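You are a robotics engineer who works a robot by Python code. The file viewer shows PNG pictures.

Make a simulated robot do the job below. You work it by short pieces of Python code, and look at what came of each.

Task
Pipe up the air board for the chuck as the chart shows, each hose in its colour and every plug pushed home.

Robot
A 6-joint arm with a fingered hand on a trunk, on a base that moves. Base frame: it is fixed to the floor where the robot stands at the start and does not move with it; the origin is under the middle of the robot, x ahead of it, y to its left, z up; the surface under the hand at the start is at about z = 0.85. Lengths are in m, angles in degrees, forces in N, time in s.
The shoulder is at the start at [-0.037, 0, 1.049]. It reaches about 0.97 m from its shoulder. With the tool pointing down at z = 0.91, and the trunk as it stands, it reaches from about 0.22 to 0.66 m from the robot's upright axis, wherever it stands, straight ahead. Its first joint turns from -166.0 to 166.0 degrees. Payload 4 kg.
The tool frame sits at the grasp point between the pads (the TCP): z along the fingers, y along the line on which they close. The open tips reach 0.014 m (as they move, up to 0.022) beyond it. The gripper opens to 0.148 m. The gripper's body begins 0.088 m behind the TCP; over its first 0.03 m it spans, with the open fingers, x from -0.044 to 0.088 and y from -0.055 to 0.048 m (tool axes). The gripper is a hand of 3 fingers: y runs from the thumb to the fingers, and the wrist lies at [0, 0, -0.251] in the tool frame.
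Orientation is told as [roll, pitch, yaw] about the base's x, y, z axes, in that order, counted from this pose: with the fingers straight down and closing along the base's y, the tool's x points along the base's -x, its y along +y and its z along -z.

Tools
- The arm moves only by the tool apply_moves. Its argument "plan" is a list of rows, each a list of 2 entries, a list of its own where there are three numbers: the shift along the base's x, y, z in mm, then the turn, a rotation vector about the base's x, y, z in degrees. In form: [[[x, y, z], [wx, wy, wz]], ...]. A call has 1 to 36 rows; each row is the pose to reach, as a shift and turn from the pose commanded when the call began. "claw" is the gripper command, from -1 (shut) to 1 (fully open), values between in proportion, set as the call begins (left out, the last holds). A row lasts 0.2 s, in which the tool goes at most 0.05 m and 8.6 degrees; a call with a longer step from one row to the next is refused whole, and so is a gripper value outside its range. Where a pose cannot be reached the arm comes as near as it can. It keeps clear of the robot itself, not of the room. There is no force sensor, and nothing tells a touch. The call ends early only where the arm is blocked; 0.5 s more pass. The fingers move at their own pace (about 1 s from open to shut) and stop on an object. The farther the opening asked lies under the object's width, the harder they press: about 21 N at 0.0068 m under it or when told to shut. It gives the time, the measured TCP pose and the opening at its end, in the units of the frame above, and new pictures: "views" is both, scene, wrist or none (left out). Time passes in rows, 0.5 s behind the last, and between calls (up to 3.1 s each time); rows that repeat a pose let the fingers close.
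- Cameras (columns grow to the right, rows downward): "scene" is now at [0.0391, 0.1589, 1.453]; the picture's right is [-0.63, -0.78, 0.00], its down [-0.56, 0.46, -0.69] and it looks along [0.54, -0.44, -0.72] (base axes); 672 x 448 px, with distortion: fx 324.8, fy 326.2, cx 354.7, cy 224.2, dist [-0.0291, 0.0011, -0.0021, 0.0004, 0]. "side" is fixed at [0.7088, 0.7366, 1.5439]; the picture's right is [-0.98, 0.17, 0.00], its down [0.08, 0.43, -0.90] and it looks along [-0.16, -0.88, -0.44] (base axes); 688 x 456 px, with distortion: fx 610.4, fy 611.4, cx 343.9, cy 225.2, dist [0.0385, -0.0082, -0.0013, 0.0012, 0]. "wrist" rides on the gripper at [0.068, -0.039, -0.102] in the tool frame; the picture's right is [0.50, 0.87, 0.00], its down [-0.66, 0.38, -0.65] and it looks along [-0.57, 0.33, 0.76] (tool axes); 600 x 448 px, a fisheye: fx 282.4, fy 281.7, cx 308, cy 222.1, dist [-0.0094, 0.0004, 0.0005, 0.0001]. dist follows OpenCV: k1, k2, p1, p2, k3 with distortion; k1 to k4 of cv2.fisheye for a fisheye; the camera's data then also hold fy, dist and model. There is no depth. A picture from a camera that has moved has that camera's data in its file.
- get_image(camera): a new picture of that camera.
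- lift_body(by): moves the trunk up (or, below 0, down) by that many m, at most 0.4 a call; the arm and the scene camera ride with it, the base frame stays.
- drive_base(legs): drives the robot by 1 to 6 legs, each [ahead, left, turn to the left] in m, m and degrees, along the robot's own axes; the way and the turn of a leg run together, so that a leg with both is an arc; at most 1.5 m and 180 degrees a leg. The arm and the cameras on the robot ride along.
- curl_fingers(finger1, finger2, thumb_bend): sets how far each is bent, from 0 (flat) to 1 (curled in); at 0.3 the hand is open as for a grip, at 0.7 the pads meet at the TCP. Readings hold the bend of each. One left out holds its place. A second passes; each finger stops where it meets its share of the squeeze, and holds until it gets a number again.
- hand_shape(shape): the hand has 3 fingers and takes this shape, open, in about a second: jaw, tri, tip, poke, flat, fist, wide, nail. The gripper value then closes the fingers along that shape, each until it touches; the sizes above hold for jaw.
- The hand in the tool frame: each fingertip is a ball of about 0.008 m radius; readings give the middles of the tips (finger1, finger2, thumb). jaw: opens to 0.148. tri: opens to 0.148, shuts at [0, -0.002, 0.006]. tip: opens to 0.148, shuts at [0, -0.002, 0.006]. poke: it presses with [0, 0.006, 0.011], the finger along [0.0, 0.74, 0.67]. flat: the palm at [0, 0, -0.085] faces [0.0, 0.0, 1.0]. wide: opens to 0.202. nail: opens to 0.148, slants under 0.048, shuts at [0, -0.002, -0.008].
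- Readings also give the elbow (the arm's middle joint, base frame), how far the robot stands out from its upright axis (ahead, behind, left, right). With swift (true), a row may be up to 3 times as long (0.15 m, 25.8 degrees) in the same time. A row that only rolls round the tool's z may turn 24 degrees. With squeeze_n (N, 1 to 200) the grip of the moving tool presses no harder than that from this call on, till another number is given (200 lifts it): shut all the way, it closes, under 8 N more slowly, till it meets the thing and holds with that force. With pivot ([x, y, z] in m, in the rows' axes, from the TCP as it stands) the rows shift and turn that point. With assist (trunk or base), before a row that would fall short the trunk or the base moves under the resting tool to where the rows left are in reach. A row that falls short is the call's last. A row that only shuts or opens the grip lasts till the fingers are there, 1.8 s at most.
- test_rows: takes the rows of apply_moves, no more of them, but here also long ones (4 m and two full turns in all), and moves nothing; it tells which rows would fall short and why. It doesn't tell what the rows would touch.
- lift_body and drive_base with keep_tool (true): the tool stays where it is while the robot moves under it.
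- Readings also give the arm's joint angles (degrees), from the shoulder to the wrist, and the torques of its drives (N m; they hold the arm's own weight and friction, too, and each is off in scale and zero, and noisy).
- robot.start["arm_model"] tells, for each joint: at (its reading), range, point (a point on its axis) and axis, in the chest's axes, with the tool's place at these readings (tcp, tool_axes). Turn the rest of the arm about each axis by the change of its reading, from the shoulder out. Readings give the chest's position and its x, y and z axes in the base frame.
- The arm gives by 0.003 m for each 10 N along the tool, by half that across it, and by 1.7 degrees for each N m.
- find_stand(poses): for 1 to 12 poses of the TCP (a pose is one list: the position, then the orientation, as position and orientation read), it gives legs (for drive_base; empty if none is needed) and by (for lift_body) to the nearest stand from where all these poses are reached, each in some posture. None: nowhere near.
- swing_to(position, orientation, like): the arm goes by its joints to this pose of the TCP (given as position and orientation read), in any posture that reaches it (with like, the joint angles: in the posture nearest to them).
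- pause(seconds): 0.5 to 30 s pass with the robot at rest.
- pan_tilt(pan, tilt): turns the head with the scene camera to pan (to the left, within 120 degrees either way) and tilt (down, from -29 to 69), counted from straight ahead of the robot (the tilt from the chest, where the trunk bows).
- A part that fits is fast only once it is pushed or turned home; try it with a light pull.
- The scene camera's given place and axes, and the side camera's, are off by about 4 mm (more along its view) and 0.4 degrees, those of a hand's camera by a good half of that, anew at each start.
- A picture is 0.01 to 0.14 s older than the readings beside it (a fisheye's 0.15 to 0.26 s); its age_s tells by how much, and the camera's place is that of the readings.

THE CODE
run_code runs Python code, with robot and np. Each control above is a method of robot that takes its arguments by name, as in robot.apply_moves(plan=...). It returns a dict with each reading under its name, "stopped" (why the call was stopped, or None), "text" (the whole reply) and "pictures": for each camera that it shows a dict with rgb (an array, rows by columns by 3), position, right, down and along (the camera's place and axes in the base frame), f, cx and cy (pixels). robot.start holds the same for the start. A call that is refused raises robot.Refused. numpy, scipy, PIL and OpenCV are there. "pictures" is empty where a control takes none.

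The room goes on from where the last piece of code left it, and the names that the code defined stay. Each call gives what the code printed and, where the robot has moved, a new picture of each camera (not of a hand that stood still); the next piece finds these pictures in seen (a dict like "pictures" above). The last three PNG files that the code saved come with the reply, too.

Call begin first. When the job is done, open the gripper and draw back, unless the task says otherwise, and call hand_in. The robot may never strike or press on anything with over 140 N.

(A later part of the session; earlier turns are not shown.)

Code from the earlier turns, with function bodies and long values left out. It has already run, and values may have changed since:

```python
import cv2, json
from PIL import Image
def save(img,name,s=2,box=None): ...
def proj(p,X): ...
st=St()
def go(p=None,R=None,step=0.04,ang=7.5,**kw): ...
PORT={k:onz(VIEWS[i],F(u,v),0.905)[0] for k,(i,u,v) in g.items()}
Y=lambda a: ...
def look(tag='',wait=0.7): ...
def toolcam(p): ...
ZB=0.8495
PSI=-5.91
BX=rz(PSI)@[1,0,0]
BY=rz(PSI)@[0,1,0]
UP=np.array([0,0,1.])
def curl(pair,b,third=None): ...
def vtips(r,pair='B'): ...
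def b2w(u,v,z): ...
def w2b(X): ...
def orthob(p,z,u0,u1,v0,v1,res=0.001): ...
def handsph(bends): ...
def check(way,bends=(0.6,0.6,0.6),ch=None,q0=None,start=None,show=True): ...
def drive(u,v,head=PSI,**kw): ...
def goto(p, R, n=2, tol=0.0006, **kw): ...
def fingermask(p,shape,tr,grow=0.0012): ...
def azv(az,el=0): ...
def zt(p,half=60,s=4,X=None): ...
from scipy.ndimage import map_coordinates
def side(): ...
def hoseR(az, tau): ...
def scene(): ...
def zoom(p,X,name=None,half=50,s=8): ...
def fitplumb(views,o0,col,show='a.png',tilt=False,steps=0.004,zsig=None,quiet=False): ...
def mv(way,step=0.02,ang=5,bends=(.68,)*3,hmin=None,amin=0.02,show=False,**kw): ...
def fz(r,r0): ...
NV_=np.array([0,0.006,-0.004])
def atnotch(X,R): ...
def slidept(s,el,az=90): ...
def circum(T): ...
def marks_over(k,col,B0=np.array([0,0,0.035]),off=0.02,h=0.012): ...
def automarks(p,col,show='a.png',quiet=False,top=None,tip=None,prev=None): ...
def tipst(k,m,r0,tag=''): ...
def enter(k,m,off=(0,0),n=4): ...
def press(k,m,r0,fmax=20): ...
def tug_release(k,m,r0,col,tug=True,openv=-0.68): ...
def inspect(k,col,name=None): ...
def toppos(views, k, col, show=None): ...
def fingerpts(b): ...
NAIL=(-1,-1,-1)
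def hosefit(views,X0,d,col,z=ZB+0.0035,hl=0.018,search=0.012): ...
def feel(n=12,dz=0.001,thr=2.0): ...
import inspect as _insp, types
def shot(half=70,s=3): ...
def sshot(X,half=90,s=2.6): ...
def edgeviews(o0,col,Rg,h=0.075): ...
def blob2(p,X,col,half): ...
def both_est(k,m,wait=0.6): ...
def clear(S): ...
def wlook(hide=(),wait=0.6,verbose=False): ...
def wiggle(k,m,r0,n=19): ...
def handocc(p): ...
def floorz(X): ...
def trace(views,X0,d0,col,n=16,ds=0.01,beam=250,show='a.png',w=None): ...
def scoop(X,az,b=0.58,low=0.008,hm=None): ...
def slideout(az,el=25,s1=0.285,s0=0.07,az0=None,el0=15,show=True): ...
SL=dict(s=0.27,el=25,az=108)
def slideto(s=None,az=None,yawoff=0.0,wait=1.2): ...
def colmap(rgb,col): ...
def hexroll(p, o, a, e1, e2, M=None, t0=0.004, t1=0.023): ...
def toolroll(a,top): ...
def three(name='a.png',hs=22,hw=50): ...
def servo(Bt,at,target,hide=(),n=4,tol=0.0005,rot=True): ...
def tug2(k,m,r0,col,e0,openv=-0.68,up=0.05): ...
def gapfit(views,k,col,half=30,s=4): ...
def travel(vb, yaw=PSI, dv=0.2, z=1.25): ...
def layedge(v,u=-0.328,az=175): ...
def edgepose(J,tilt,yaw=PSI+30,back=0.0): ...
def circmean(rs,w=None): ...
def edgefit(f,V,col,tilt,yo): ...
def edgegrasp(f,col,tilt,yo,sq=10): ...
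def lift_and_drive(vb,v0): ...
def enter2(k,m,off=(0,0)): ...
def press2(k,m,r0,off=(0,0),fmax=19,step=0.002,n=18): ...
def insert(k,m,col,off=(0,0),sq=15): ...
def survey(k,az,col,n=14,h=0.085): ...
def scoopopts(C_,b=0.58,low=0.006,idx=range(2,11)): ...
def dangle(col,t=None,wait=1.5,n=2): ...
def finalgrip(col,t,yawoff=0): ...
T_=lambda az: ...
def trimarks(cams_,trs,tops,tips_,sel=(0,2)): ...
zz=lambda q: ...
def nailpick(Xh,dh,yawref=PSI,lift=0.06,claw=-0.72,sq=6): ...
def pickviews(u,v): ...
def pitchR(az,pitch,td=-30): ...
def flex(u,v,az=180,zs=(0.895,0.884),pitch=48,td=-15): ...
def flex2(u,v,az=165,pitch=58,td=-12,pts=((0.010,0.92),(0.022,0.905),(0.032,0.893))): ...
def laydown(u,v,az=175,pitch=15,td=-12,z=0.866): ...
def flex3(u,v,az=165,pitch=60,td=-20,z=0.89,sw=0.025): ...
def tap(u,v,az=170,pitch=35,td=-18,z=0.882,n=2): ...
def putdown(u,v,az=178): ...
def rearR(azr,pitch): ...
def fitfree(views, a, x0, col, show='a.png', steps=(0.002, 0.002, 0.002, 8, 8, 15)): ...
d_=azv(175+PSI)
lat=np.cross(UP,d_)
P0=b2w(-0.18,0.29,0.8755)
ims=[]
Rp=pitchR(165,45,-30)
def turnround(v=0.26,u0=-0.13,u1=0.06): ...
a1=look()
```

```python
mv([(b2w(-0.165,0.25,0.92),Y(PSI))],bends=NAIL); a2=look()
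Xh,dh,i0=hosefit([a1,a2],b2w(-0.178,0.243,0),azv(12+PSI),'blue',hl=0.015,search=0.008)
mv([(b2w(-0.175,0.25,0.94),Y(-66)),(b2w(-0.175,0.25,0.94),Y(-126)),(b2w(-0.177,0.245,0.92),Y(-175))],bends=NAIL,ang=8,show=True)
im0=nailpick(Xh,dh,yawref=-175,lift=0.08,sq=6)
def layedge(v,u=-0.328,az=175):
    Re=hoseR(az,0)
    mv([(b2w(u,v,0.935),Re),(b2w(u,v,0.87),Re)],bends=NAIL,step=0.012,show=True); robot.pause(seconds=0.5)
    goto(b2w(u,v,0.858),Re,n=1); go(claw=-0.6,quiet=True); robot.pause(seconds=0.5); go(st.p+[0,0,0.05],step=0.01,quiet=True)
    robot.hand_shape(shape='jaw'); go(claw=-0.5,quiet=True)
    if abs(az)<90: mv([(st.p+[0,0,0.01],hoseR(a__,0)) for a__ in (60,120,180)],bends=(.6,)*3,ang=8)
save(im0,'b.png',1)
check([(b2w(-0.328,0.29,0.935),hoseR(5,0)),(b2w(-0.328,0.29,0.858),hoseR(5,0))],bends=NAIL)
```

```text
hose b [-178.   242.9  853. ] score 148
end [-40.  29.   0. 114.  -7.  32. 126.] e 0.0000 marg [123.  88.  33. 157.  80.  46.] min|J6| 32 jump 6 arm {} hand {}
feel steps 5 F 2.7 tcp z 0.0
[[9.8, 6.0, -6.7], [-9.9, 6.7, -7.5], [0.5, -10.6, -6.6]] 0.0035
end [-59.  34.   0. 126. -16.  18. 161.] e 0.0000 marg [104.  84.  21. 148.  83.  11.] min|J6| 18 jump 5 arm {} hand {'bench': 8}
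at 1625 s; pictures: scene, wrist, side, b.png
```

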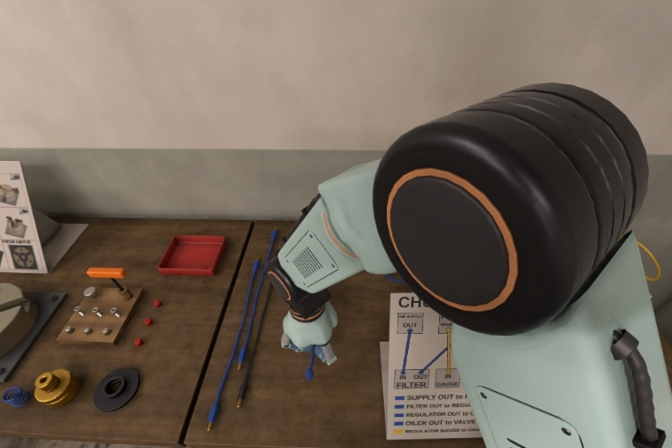

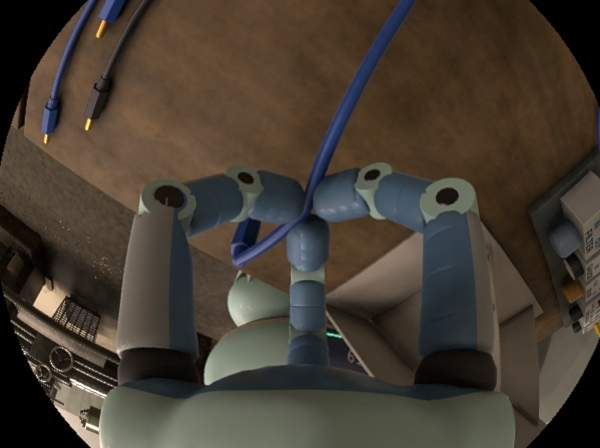

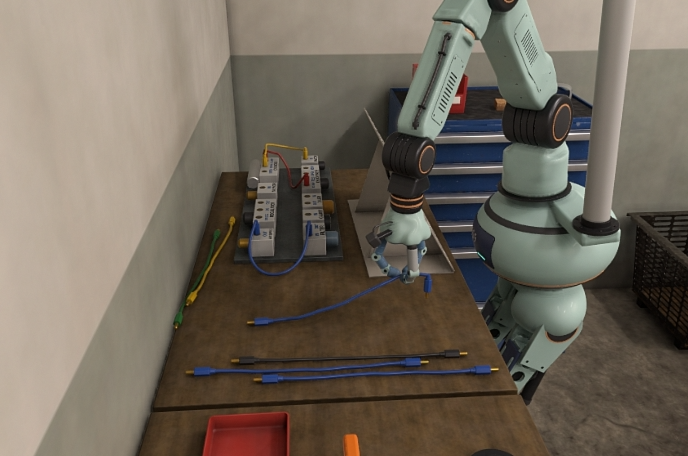

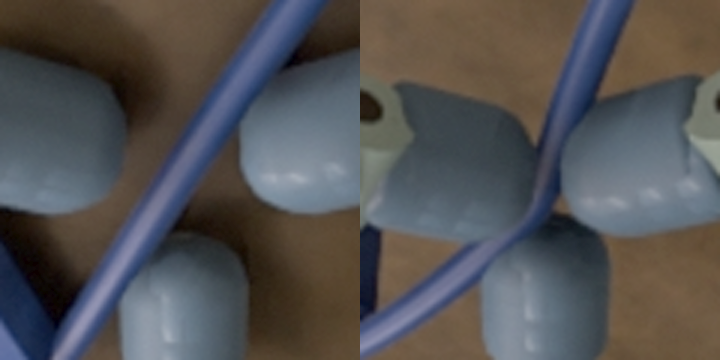

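```python
layedge(0.285,az=12)
def edgeviews(o0,col,Rg,h=0.075):
    V=[]
    mv([(o0+[0,0,h+0.02]+0.015*BY,Rg)],bends=(.6,)*3,step=0.02,ang=7); V.append(look(wait=1.5))
    mv([(o0+[0,0,h]-0.015*BY-0.012*BX,Rg)],bends=(.6,)*3,step=0.02); V.append(look(wait=0.8))
    V.append(side()); return V
def findplumb(V,o0,col):
    # coarse search, then the fine fit
    Ls=[cv2.GaussianBlur(np.clip(colmap(p['rgb'],col),0,1)*(1-(fingermask(p,p['rgb'].shape[:2],(0,0,1)) if p['model']=='fisheye' else 0)).astype(np.float32),(0,0),5 if p['model']=='fisheye' else 2) for p in V]
    G=np.array([[i,j,k] for i in np.arange(-.02,.021,.002) for j in np.arange(-.03,.031,.002) for k in np.arange(-.024,.021,.002)]); X=o0+G[:,:1]*BX+G[:,1:2]*BY+G[:,2:]*UP
    S=sum(map_coordinates(L,proj(p,X+[0,0,dz])[:,::-1].T,order=1) for p,L in zip(V,Ls) for dz in (0.005,0.013,0.021))
    return fitplumb(V,X[S.argmax()],col,steps=0.003)
o0=b2w(-0.375,0.285,0.805)
V=edgeviews(o0,'blue',Y(PSI+30)); f=findplumb(V,o0,'blue'); Image.fromarray(f['im']).save('b.png')
f=edgefit(f,V,'blue',8,30)
```

```text
end [-59.  32.   0. 127. -16.  19. 153.] e 0.0000 marg [104.  86.  20. 148.  83.  19.] min|J6| 19 jump 4 arm {} hand {'bench': 20}
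Traceback (most recent call last):
  File "code174", line 15, in <module>
    V=edgeviews(o0,'blue',Y(PSI+30)); f=findplumb(V,o0,'blue'); Image.fromarray(f['im']).save('b.png')
                                        ~~~~~~~~~^^^^^^^^^^^^^
  File "code174", line 10, in findplumb
    Ls=[cv2.GaussianBlur(np.clip(colmap(p['rgb'],col),0,1)*(1-(fingermask(p,p['rgb'].shape[:2],(0,0,1)) if p['model']=='fisheye' else 0)).astype(np.float32),(0,0),5 if p['model']=='fisheye' else 2) for p in V]
                                                           ^^^^^^^^^^^^^^^^^^^^^^^^^^^^^^^^^^^^^^^^^^^^^^^^^^^^^^^^^^^^^^^^^^^^^^^^^^^^^^^^^^^^^
AttributeError: 'int' object has no attribute 'astype'
at 1651 s; pictures: scene, wrist, side
```

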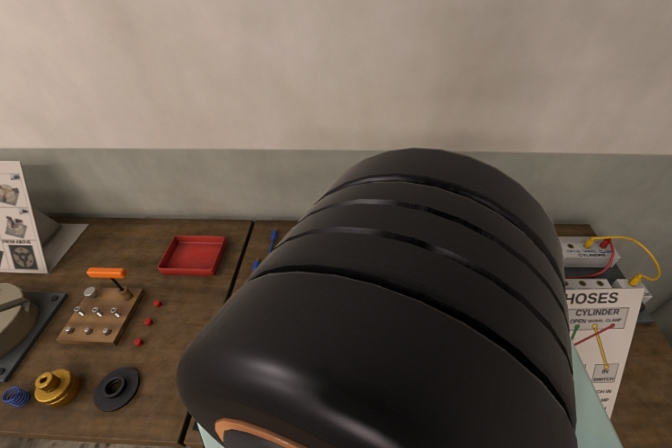

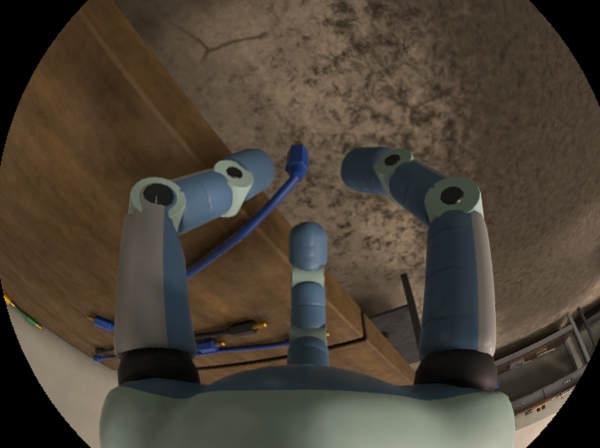

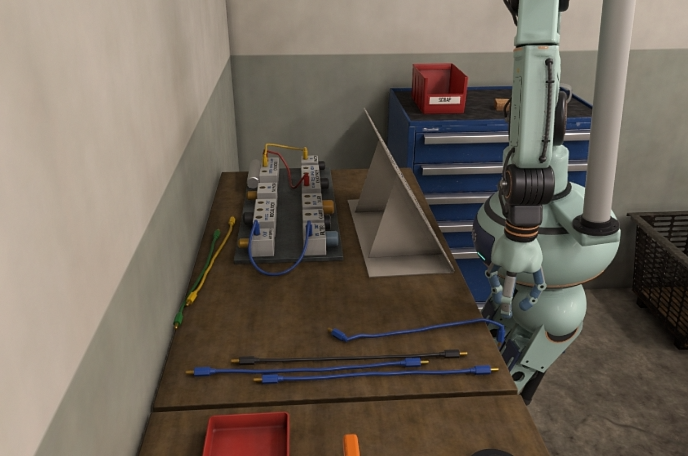

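```python
def findplumb(V,o0,col):
    Ls=[]
    for p in V:
        L=np.clip(colmap(p['rgb'],col),0,1).astype(np.float32); fe=p['model']=='fisheye'
        if fe: L=L*(1-fingermask(p,L.shape,(0,0,1)))
        Ls.append(cv2.GaussianBlur(L,(0,0),5 if fe else 2))
    G=np.array([[i,j,k] for i in np.arange(-.02,.021,.002) for j in np.arange(-.03,.031,.002) for k in np.arange(-.024,.021,.002)]); X=o0+G[:,:1]*BX+G[:,1:2]*BY+G[:,2:]*UP
    S=sum(map_coordinates(L,proj(p,X+[0,0,dz])[:,::-1].T,order=1) for p,L in zip(V,Ls) for dz in (0.005,0.013,0.021))
    return fitplumb(V,X[S.argmax()],col,steps=0.003)
f=findplumb(V,o0,'blue')
Image.fromarray(np.hstack([f['im'],zoom(V[2],b2w(-0.045,0.31,0.856),half=25,s=8)[0]])).save('b.png')
f=edgefit(f,V,'blue',8,30)
```

```text
plumb o b [-373.2  280.5  798.6] roll 16 tilt [] score 1173
plumb o b [-372.6  280.5  798.6] roll 15 tilt [] score 2018
rolls [(4, 0.3432389137096464), (6, 0.2827987353518859), (8, 0.30041795661197934)]
flat az 7 -> yaw offset 37
at 1655 s; pictures: scene, wrist, side, b.png, a.png
```

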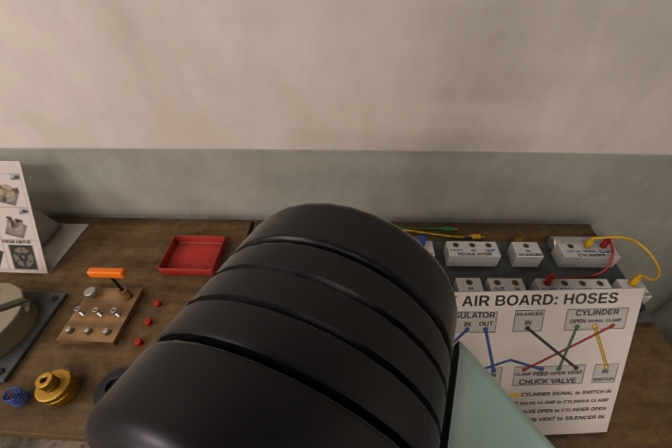

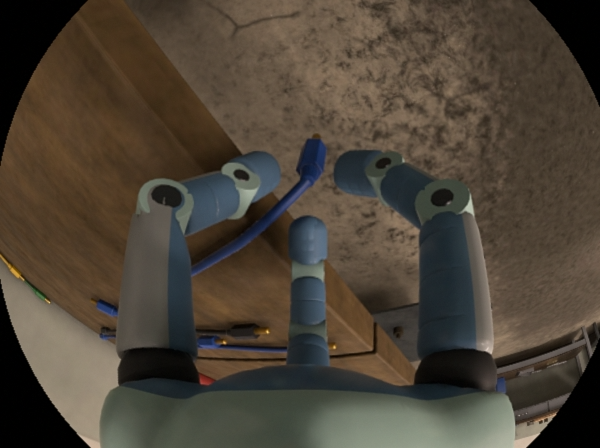

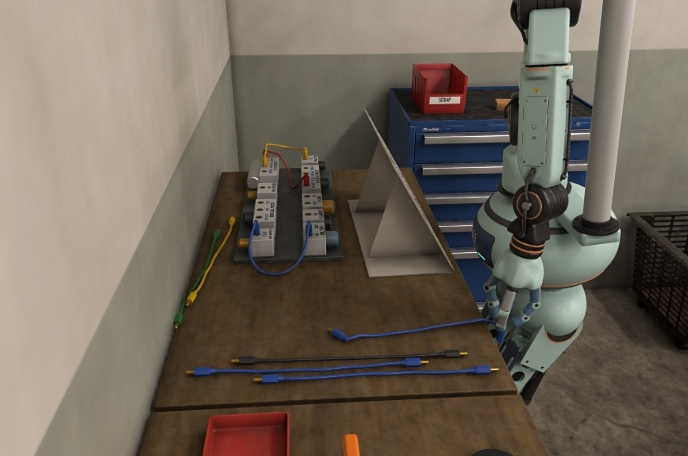

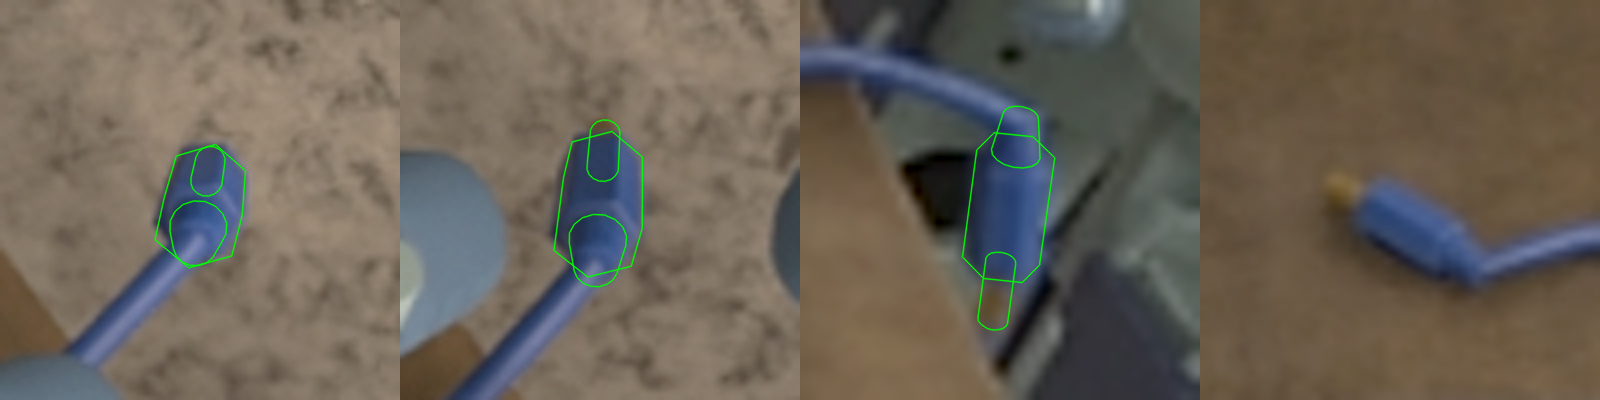

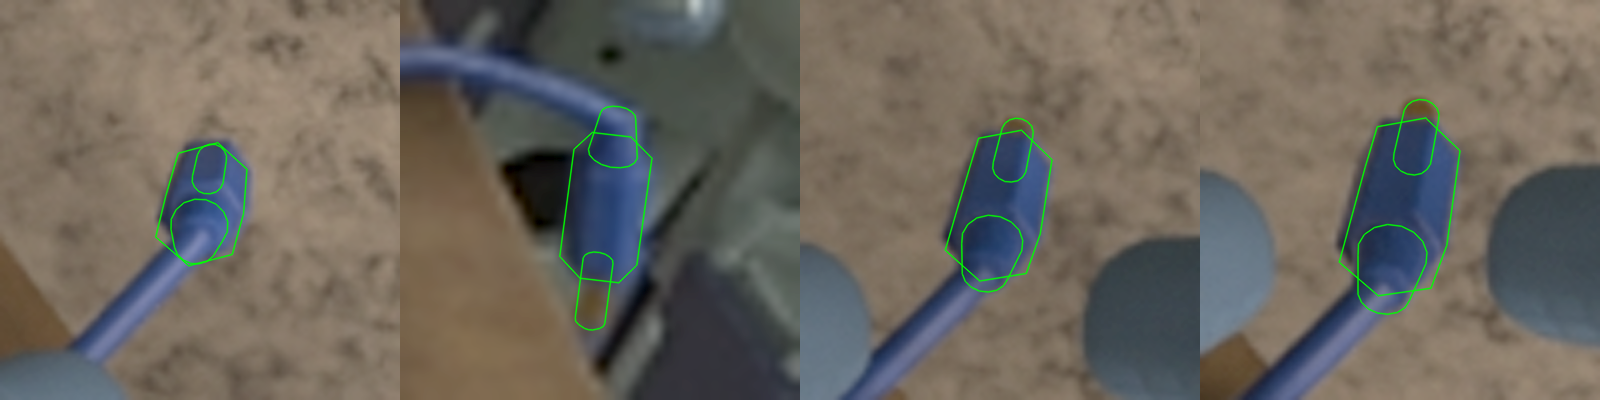

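```python
def pickyo(f):
    yo=(f['flat']+30)%60; best=None
    for tl in (6,10,14,18,22,26):
        for y in (yo,):
            p_,R_=edgepose(f['o']+[0,0,0.0335],tl,PSI+y); H=handsph((.62,)*3); c=clear(np.c_[H[:,:3]@R_.T+p_,H[:,3]])['bench']
            if c>0.004: print('tilt',tl,'yo %.0f clear %.0f'%(y,c*1000)); return tl,y
    print('no clear pose'); return None
tl,yo=pickyo(f)
mv([edgepose(f['o']+[0,0,0.0335],tl,PSI+yo,0.035)],bends=(.62,)*3,step=0.01,ang=4)
m=edgegrasp(f,'blue',tl,yo)
```

```text
tilt 14 yo 37 clear 5
end [-73.  41.   0. 133. -88.  19.  35.] e 0.0000 marg [ 91.  77.  14.  76.  96. 137.] min|J6| 19 jump 0 arm {} hand {'bench': 5}
[[11.2, 5.7, 6.0], [-9.7, 5.5, 5.9], [0.0, -12.6, 6.1]] 0.0091
[[10.5, 6.6, 4.6], [-9.7, 5.5, 5.9], [0.0, -12.6, 6.1]] 0.0092
top [  0.8  -0.6 -16.4] tip [ 1.1  1.5 33.6] tilt x,y [0.3 2.5] res [ 0.   0.7  1.5 -0.1]
   px [305.8 226.3] [309.9 167.2] scores 0.62 0.69
at 1667 s; pictures: scene, wrist, side, a.png
```

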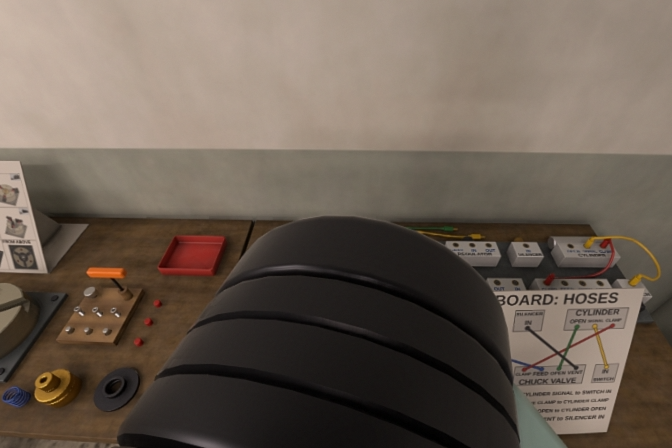

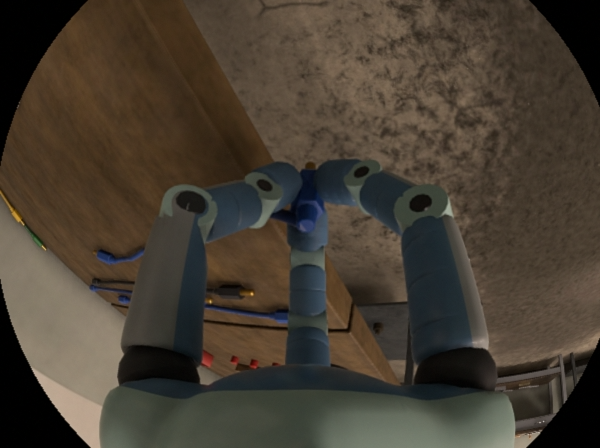

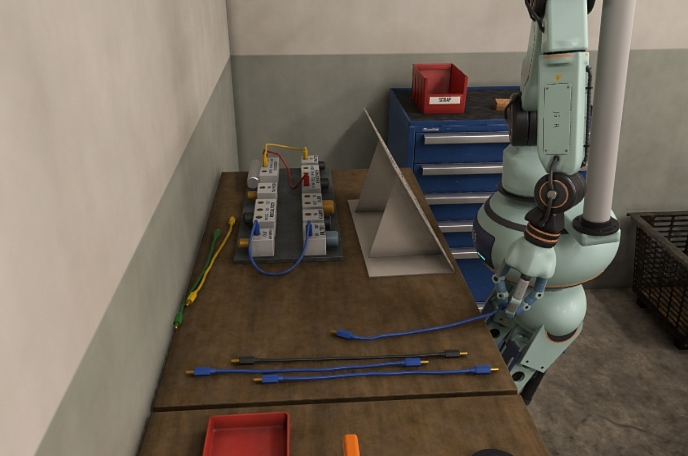

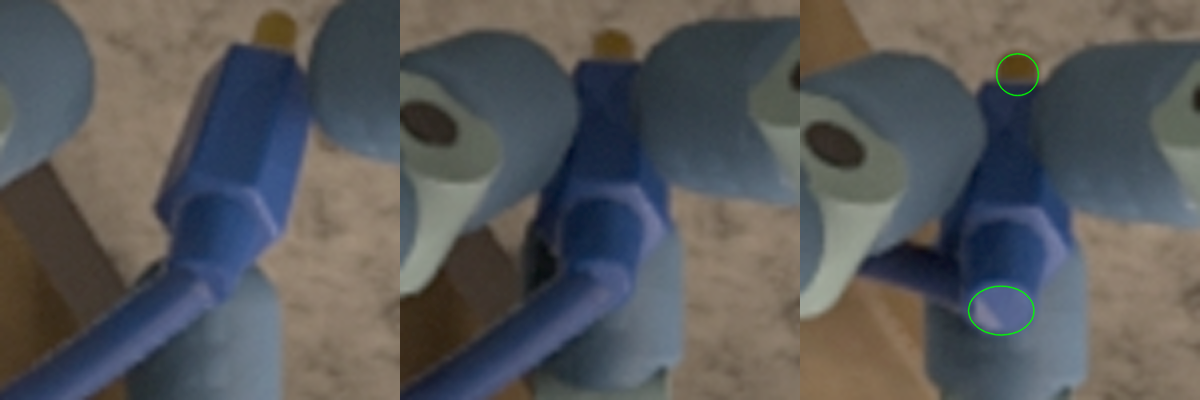

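```python
def liftturn(v0,yaw,u=-0.06,v=0.21):
    way=[(b2w(-0.30,v0,0.98),Y(PSI+20)),(b2w(-0.16,v0,1.15),Y(PSI+15)),(b2w(u-0.02,v+0.02,1.27),Y(PSI))]
    n=int(abs(yaw-PSI)//60)+1; way+=[(b2w(u,v,1.27),Y(PSI+(yaw-PSI)*i/n)) for i in range(1,n+1)]
    mv(way,step=0.02,ang=6,show=True)
Rc=Y(-236)
liftturn(0.27,-215)
mv([(b2w(-0.04,0.15,1.28),Y(-215))],step=0.015)
drive(-0.505,-0.14)
mv([(b2w(-0.035,0.075,1.25),Rc)],step=0.012,show=True); robot.pause(seconds=1.0)
way=[(b2w(-0.03,0.055,1.19),Rc),(b2w(-0.025,-0.03,1.11),Rc),(b2w(-0.015,-0.12,1.03),Rc),(b2w(-0.005,-0.18,0.975),Rc)]
mv(way,step=0.012,show=True); print(vtips(st.r,'A').tolist(),st.r['opening'])
m=marks_over('OO','blue'); print(m['ok']); Image.fromarray(m['im']).save('a.png')
```

```text
end [-31.  19.   0.  66.  -3.  90. 151.] e 0.0000 marg [ 92.  91.  13. 114.  25.  21.] min|J6| 21 jump 15 arm {} hand {}
base [-0.5065 -0.1378] -4.4 tcp [-0.0396  0.0708  1.2804] [-23.8, 17.2, 0.0, 66.1, -2.3, 91.5, 143.9]
end [-24.  18.   0.  70.  -2.  87. 165.] e 0.0000 marg [140. 100.  65. 162.  25.   7.] min|J6| 87 jump 5 arm {} hand {}
end [  6.  29.   0. 100.   1.  46. 135.] e 0.0000 marg [141.  89.  47. 162.  32.   7.] min|J6| 46 jump 4 arm {} hand {}
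[[10.5, 6.6, 4.6], [-9.7, 5.5, 5.9], [0.0, -12.6, 6.1]] 0.0092
top [  1.3  -0.3 -16.1] tip [ 0.8  1.6 33.9] tilt x,y [-0.5  2.2] res [-0.   1.   1.9 -0.1]
   px [307.1 225.4] [309.8 167.3] scores 0.78 0.64
True
at 1695 s; pictures: scene, wrist, side, a.png
```

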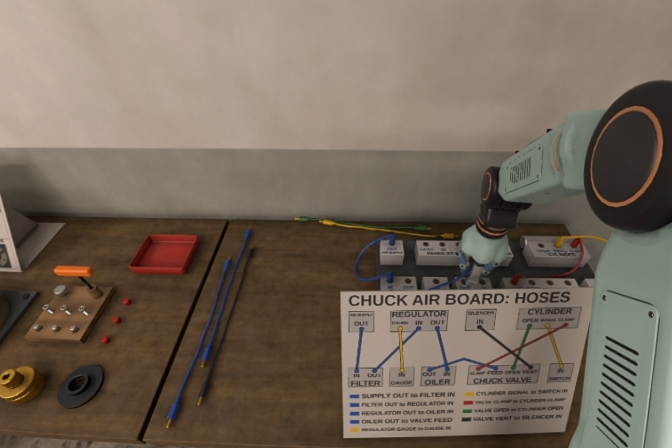

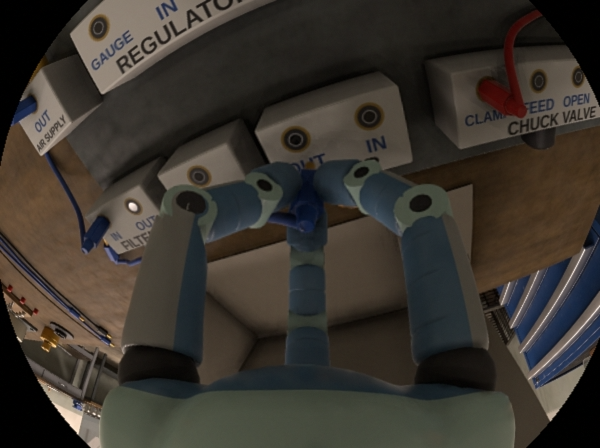

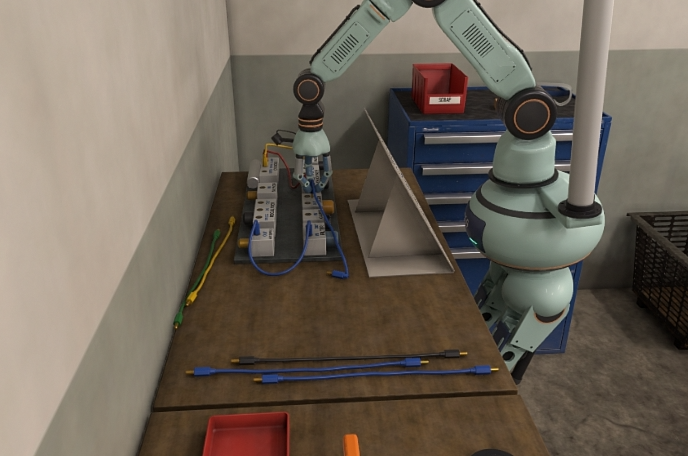

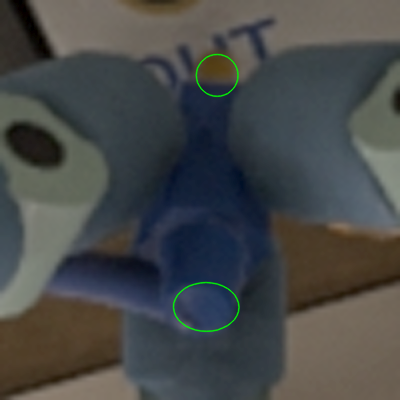

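```python
if insert('OO',m,'blue'):
    Image.open('a.png').save('b.png')
    C_=survey('OO',105,'blue'); scoopopts(C_,b=0.6,low=0.003)
```

```text
servo [[-13.1, -3.9, 13.9], [0.2, 0.0, 4.5]] tilt [ 0.2 -0.2]
enter [([-0.3, -0.1, -1.3], 1.3), ([-0.5, -0.0, -2.7], 0.9), ([-0.2, 0.1, -2.8], 1.1), ([-0.1, -0.2, -3.6], 3.2)]
press [(-5.3, 2.9), (-7.4, 4.0), (-8.2, 6.6), (-9.0, 8.7), (-9.9, 10.7), (-11.2, 13.0), (-14.3, 9.6), (-15.2, 13.6), (-15.6, 17.5), (-15.8, 19.9)] xy [ 0.3 -0.3] open 0.0105
tug [(-15.7, 7.2), (-14.6, 3.9), (-15.1, 2.2), (-14.2, -2.4), (-13.7, -6.2), (-15.5, 16.5)] HELD
OO done
trace [(0, -180, 939), (-4, -164, 928), (-10, -146, 922), (-16, -128, 917), (-23, -109, 915), (-30, -90, 914), (-36, -71, 912), (-41, -52, 911)] score 0.79
2 [  -4. -164.  928.] az 107 {'blocks': 2, 'plugs': 4}
3 [  -7. -155.  925.] az 110 {'blocks': -1, 'plugs': 11}
4 [ -10. -146.  922.] az 111 {'blocks': -4, 'plugs': 19}
5 [ -14. -137.  919.] az 109 {'blocks': -7, 'plugs': 28}
6 [ -16. -128.  917.] az 108 {'blocks': -9}
7 [ -20. -118.  916.] az 110 {'blocks': -11}
8 [ -23. -109.  915.] az 109 {'blocks': -12}
9 [ -27. -100.  915.] az 109 {'blocks': -12}
10 [-30. -90. 914.] az 108 {'blocks': -13}
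at 1730 s; pictures: scene, wrist, side, b.png, a.png
```

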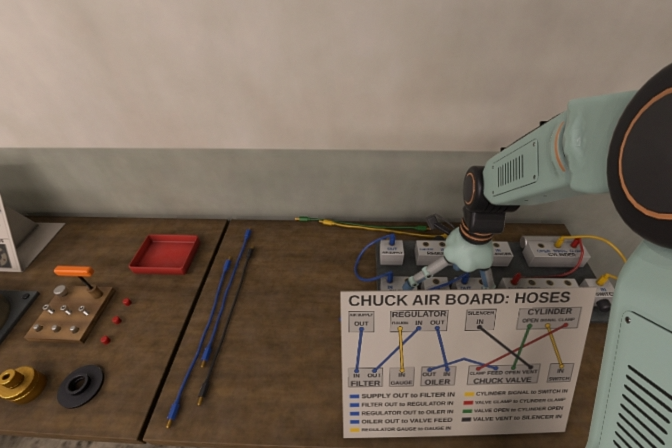

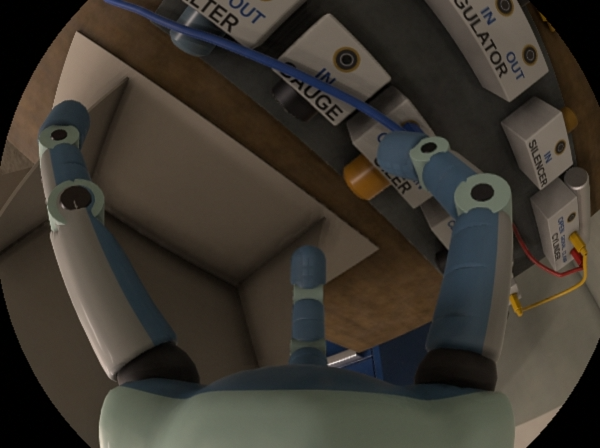

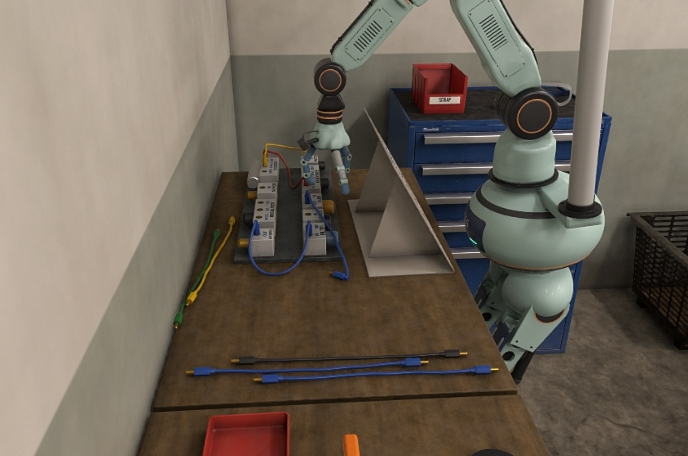

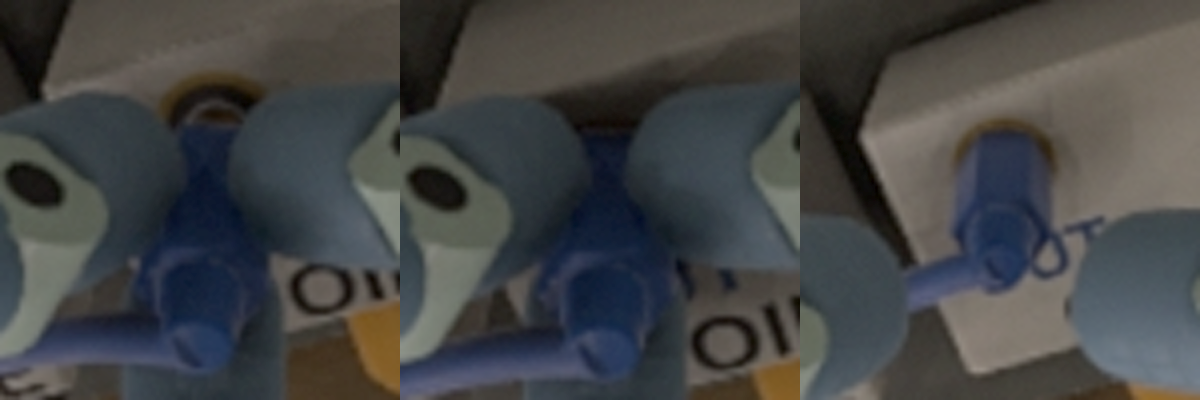

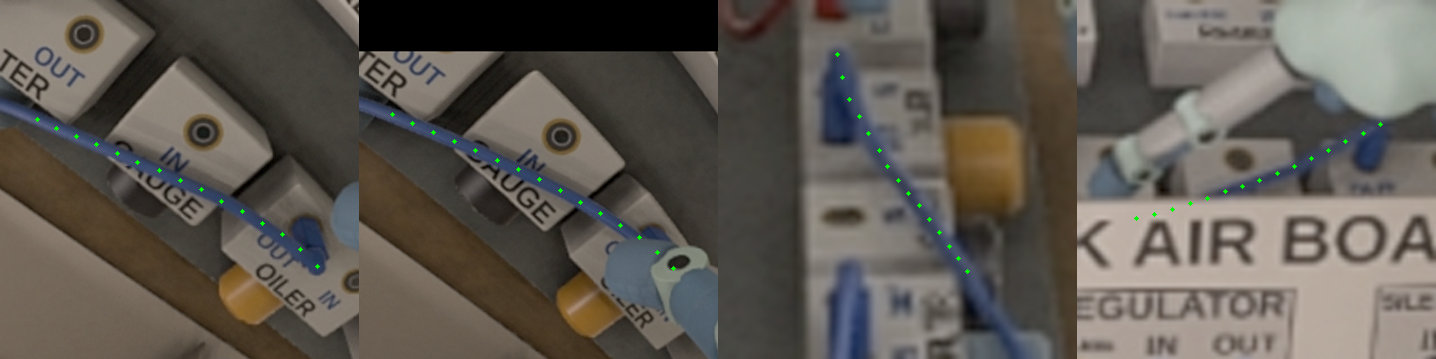

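```python
a=wlook(); s_=side(); sc_=scene()
Image.fromarray(a['rgb']).save('a.png'); Image.fromarray(s_['rgb']).save('b.png'); Image.fromarray(sc_['rgb']).save('c.png')
print(w2b(st.p), st.r['joint angles'], SL)
print((np.array([w2b(c) for c in C_])*1000).round())
```

```text
[-0.0542 -0.1327  0.9854] [1.1, 21.5, 0.0, 110.9, 0.4, 41.8, 75.1] {'s': np.float64(0.28626999999999997), 'el': 25, 'az': 192}
[[  -0. -180.  939.]
 [  -2. -172.  933.]
 [  -4. -164.  928.]
 [  -7. -155.  925.]
 [ -10. -146.  922.]
 [ -14. -137.  919.]
 [ -16. -128.  917.]
 [ -20. -118.  916.]
 [ -23. -109.  915.]
 [ -27. -100.  915.]
 [ -30.  -90.  914.]
 [ -33.  -81.  913.]
 [ -36.  -71.  912.]
 [ -39.  -62.  911.]
 [ -41.  -52.  911.]]
at 1730 s; pictures: scene, wrist, side, a.png, b.png, c.png
```

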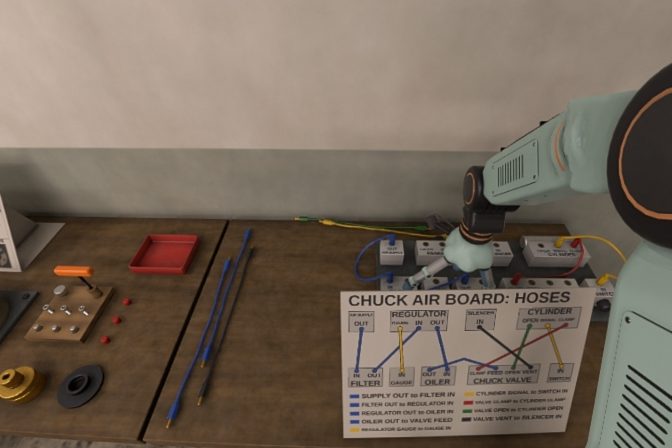

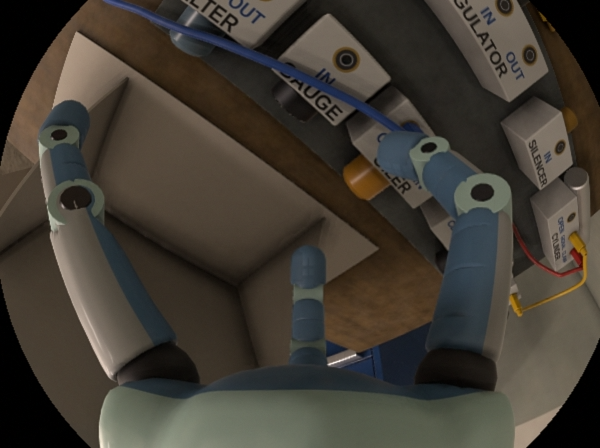

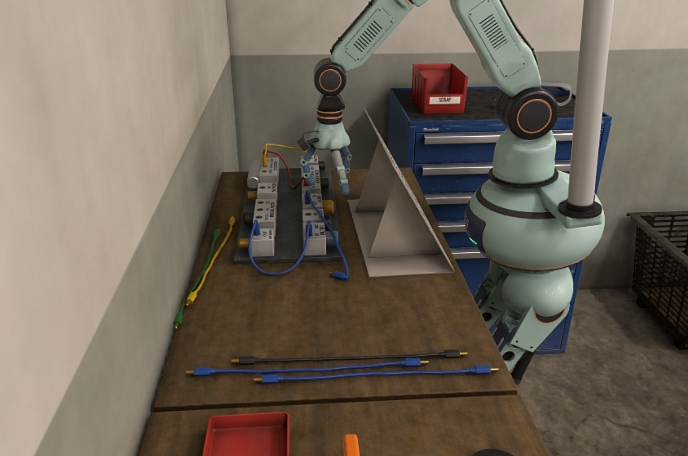

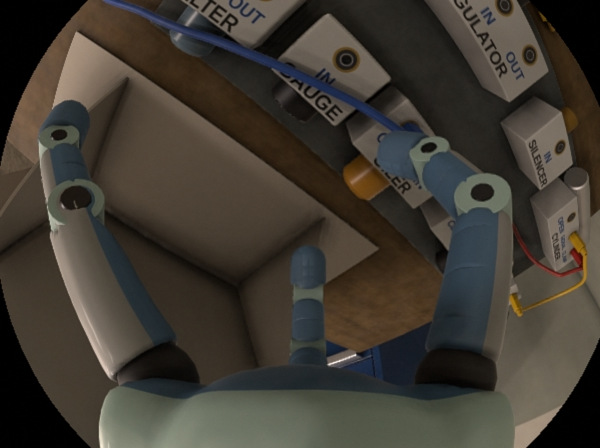

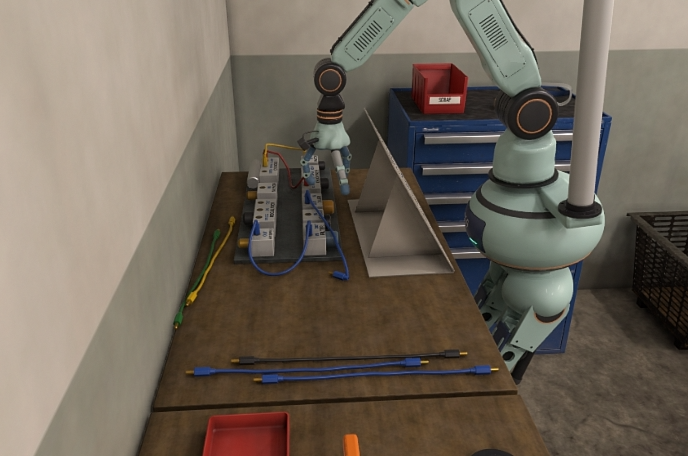

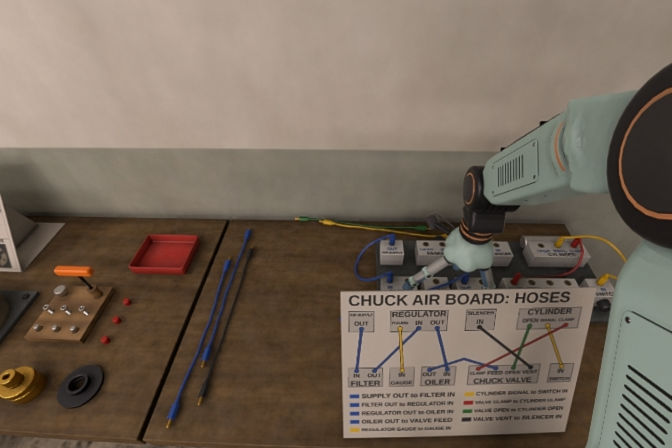

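```python
curl('A',0.6,0.0)
Rs,im=scoop(b2w(-0.006,-0.159,0.927),107,b=0.6,low=0.002)
Image.fromarray(im).save('a.png'); print(st.r['bend'])
```

```text
end [  4.  34.   0. 102.   1.  39.  70.] e 0.0000 marg [160.  84.  45. 163.  73. 102.] min|J6| 39 jump 3 arm {} hand {'blocks': 2, 'plugs': 10}
[[18.1, 10.7, 9.5], [-8.3, 5.5, 6.9], [-0.5, -110.9, -14.5]]
[0.64, 0.68, 0.0]
at 1739 s; pictures: scene, wrist, side, a.png
```

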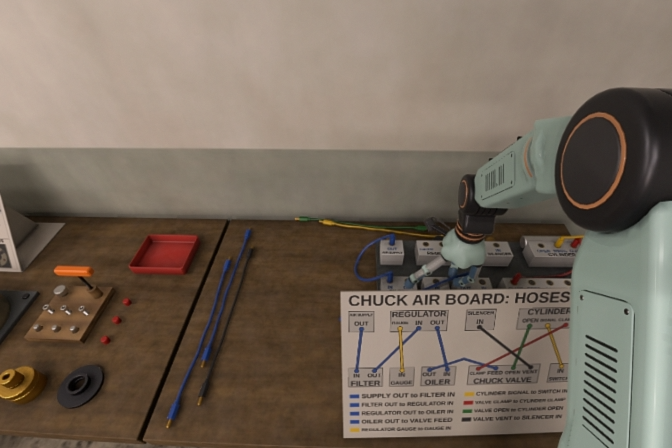

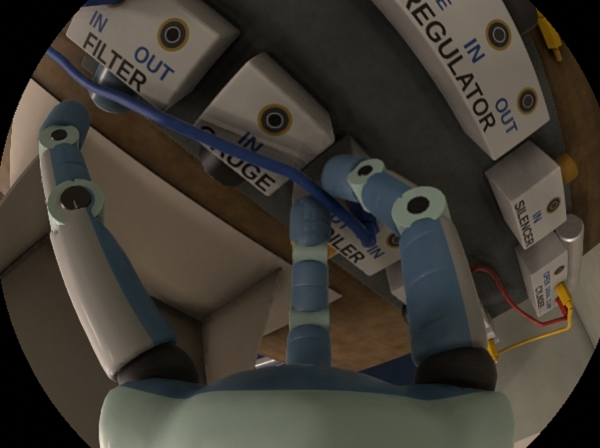

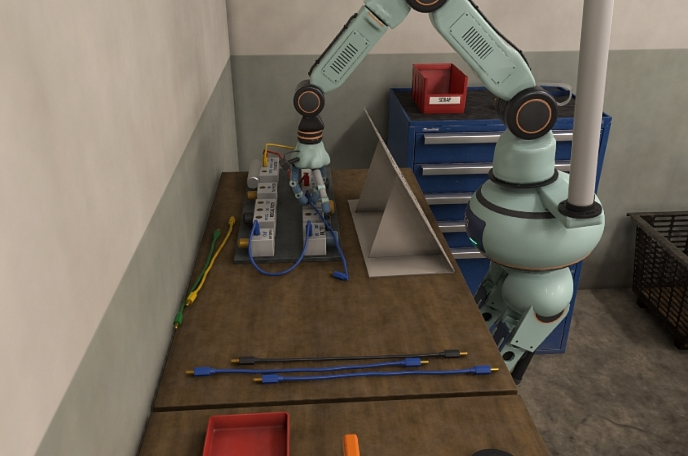

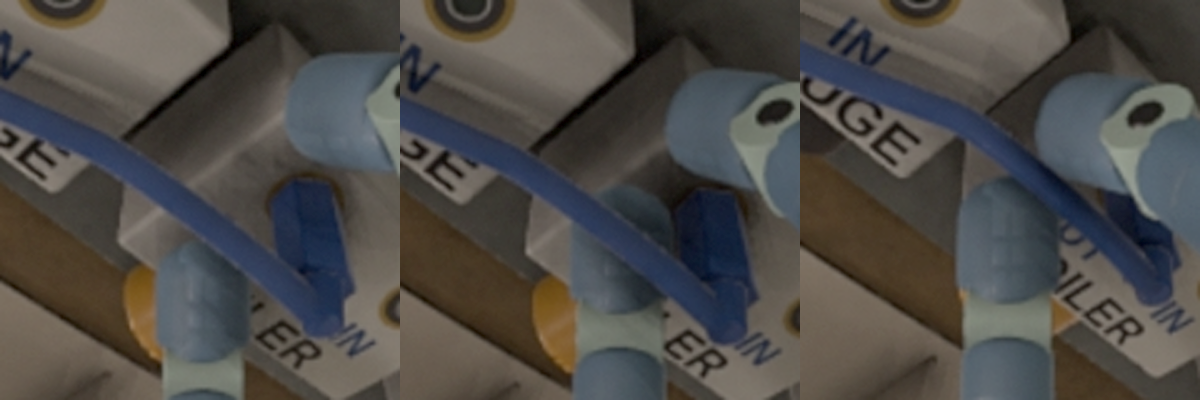

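```python
curl('A',0.71); a=look(wait=0.5); print(st.r['bend'],vtips(st.r,'A').tolist())
Image.fromarray(zt(a,80,3,X=st.p)).save('a.png')
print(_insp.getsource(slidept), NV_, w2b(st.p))
```

```text
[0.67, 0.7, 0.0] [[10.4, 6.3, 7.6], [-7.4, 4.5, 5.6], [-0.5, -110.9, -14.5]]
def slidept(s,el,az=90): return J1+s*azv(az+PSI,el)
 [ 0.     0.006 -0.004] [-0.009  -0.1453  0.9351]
at 1741 s; pictures: scene, wrist, side, a.png
```

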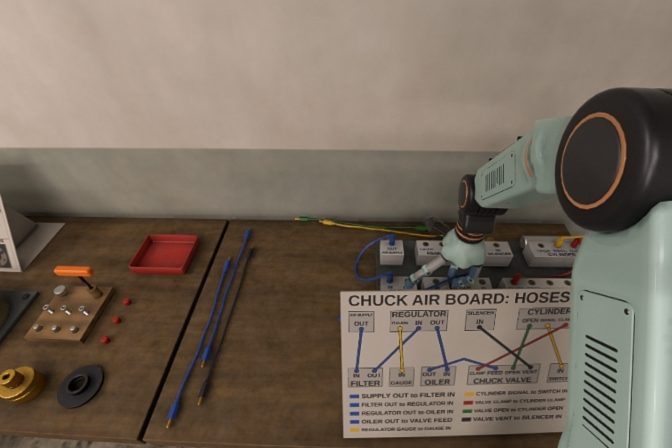

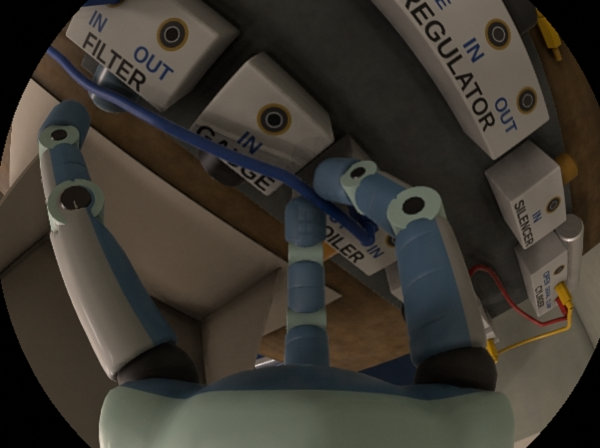

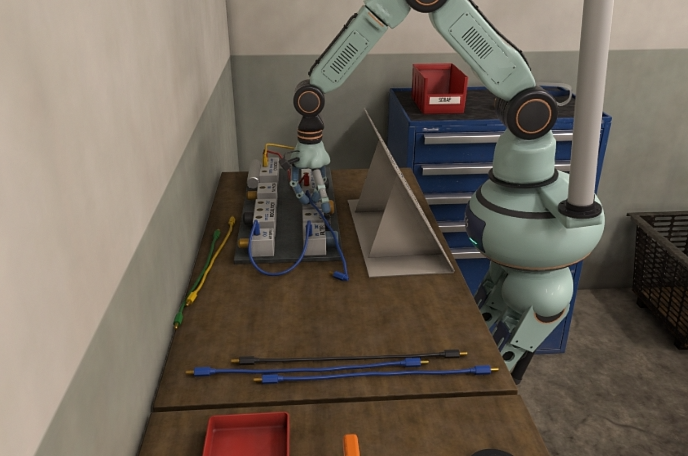

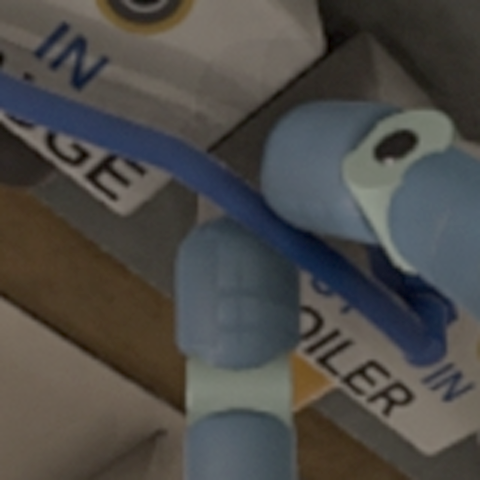

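```python
J1=PORT['OO']+[0,0,0.0345]
R_=T_(105); mv([(atnotch(slidept(0.05,12,105),R_),R_)],bends=(.7,.7,.3),step=0.006)
curl('A',0.71); a=look(wait=0.5); print(st.r['bend'],vtips(st.r,'A').tolist())
Image.fromarray(zt(a,80,3,X=st.p)).save('a.png')
```

```text
[0.67, 0.68, 0.0] [[9.6, 8.4, 7.9], [-8.8, 6.1, 7.1], [-0.5, -110.9, -14.5]]
at 1743 s; pictures: scene, wrist, side, a.png
```

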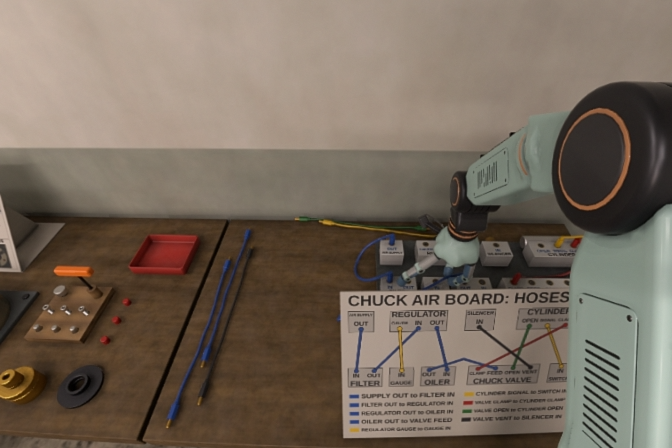

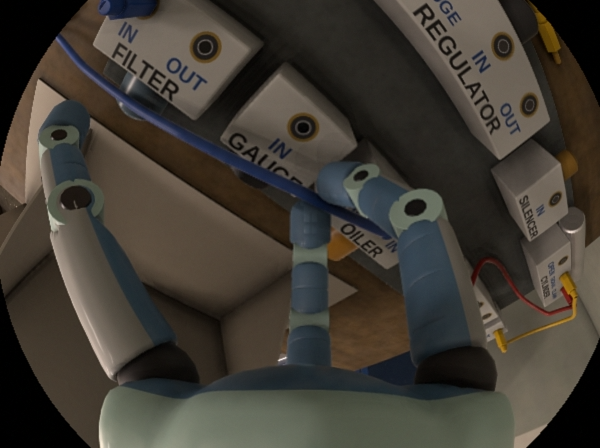

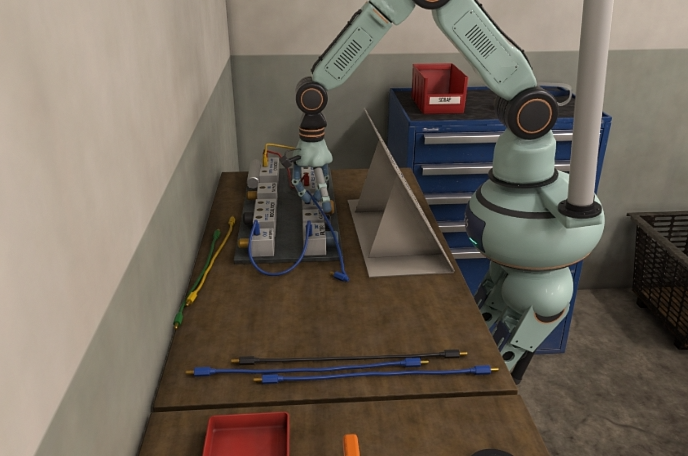

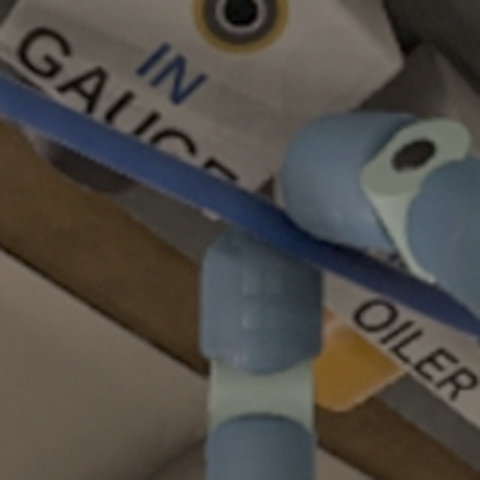

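```python
pc=toolcam(a); im,tr=zoom(pc,np.array([0,0.005,0.0]),half=60,s=7)
def zp_(X): return ((proj(pc,np.atleast_2d(X))-tr[:2]+.5)*7-.5)
for z,c in ((0.008,(255,0,0)),(0.004,(255,255,0)),(0.0,(0,255,0)),(-0.004,(0,255,255))):
    P=np.array([[0.0004,y,z] for y in np.linspace(-0.03,0.035,14)]); cv2.polylines(im,[np.round(zp_(P)).astype(np.int32)],False,c,1,cv2.LINE_AA)
    q=zp_(np.array([0.0004,0.007,z]))[0]; cv2.circle(im,(int(q[0]),int(q[1])),3,c,-1)
for t_ in vtips(st.r,'A')[:2]/1000:
    q=zp_(t_)[0]; cv2.circle(im,(int(q[0]),int(q[1])),4,(255,0,255),-1)
Image.fromarray(im).save('a.png')
s_=side(); Image.fromarray(zoom(s_,st.p,half=30,s=12)[0]).save('b.png')
```

```text
at 1743 s; pictures: a.png, b.png
```

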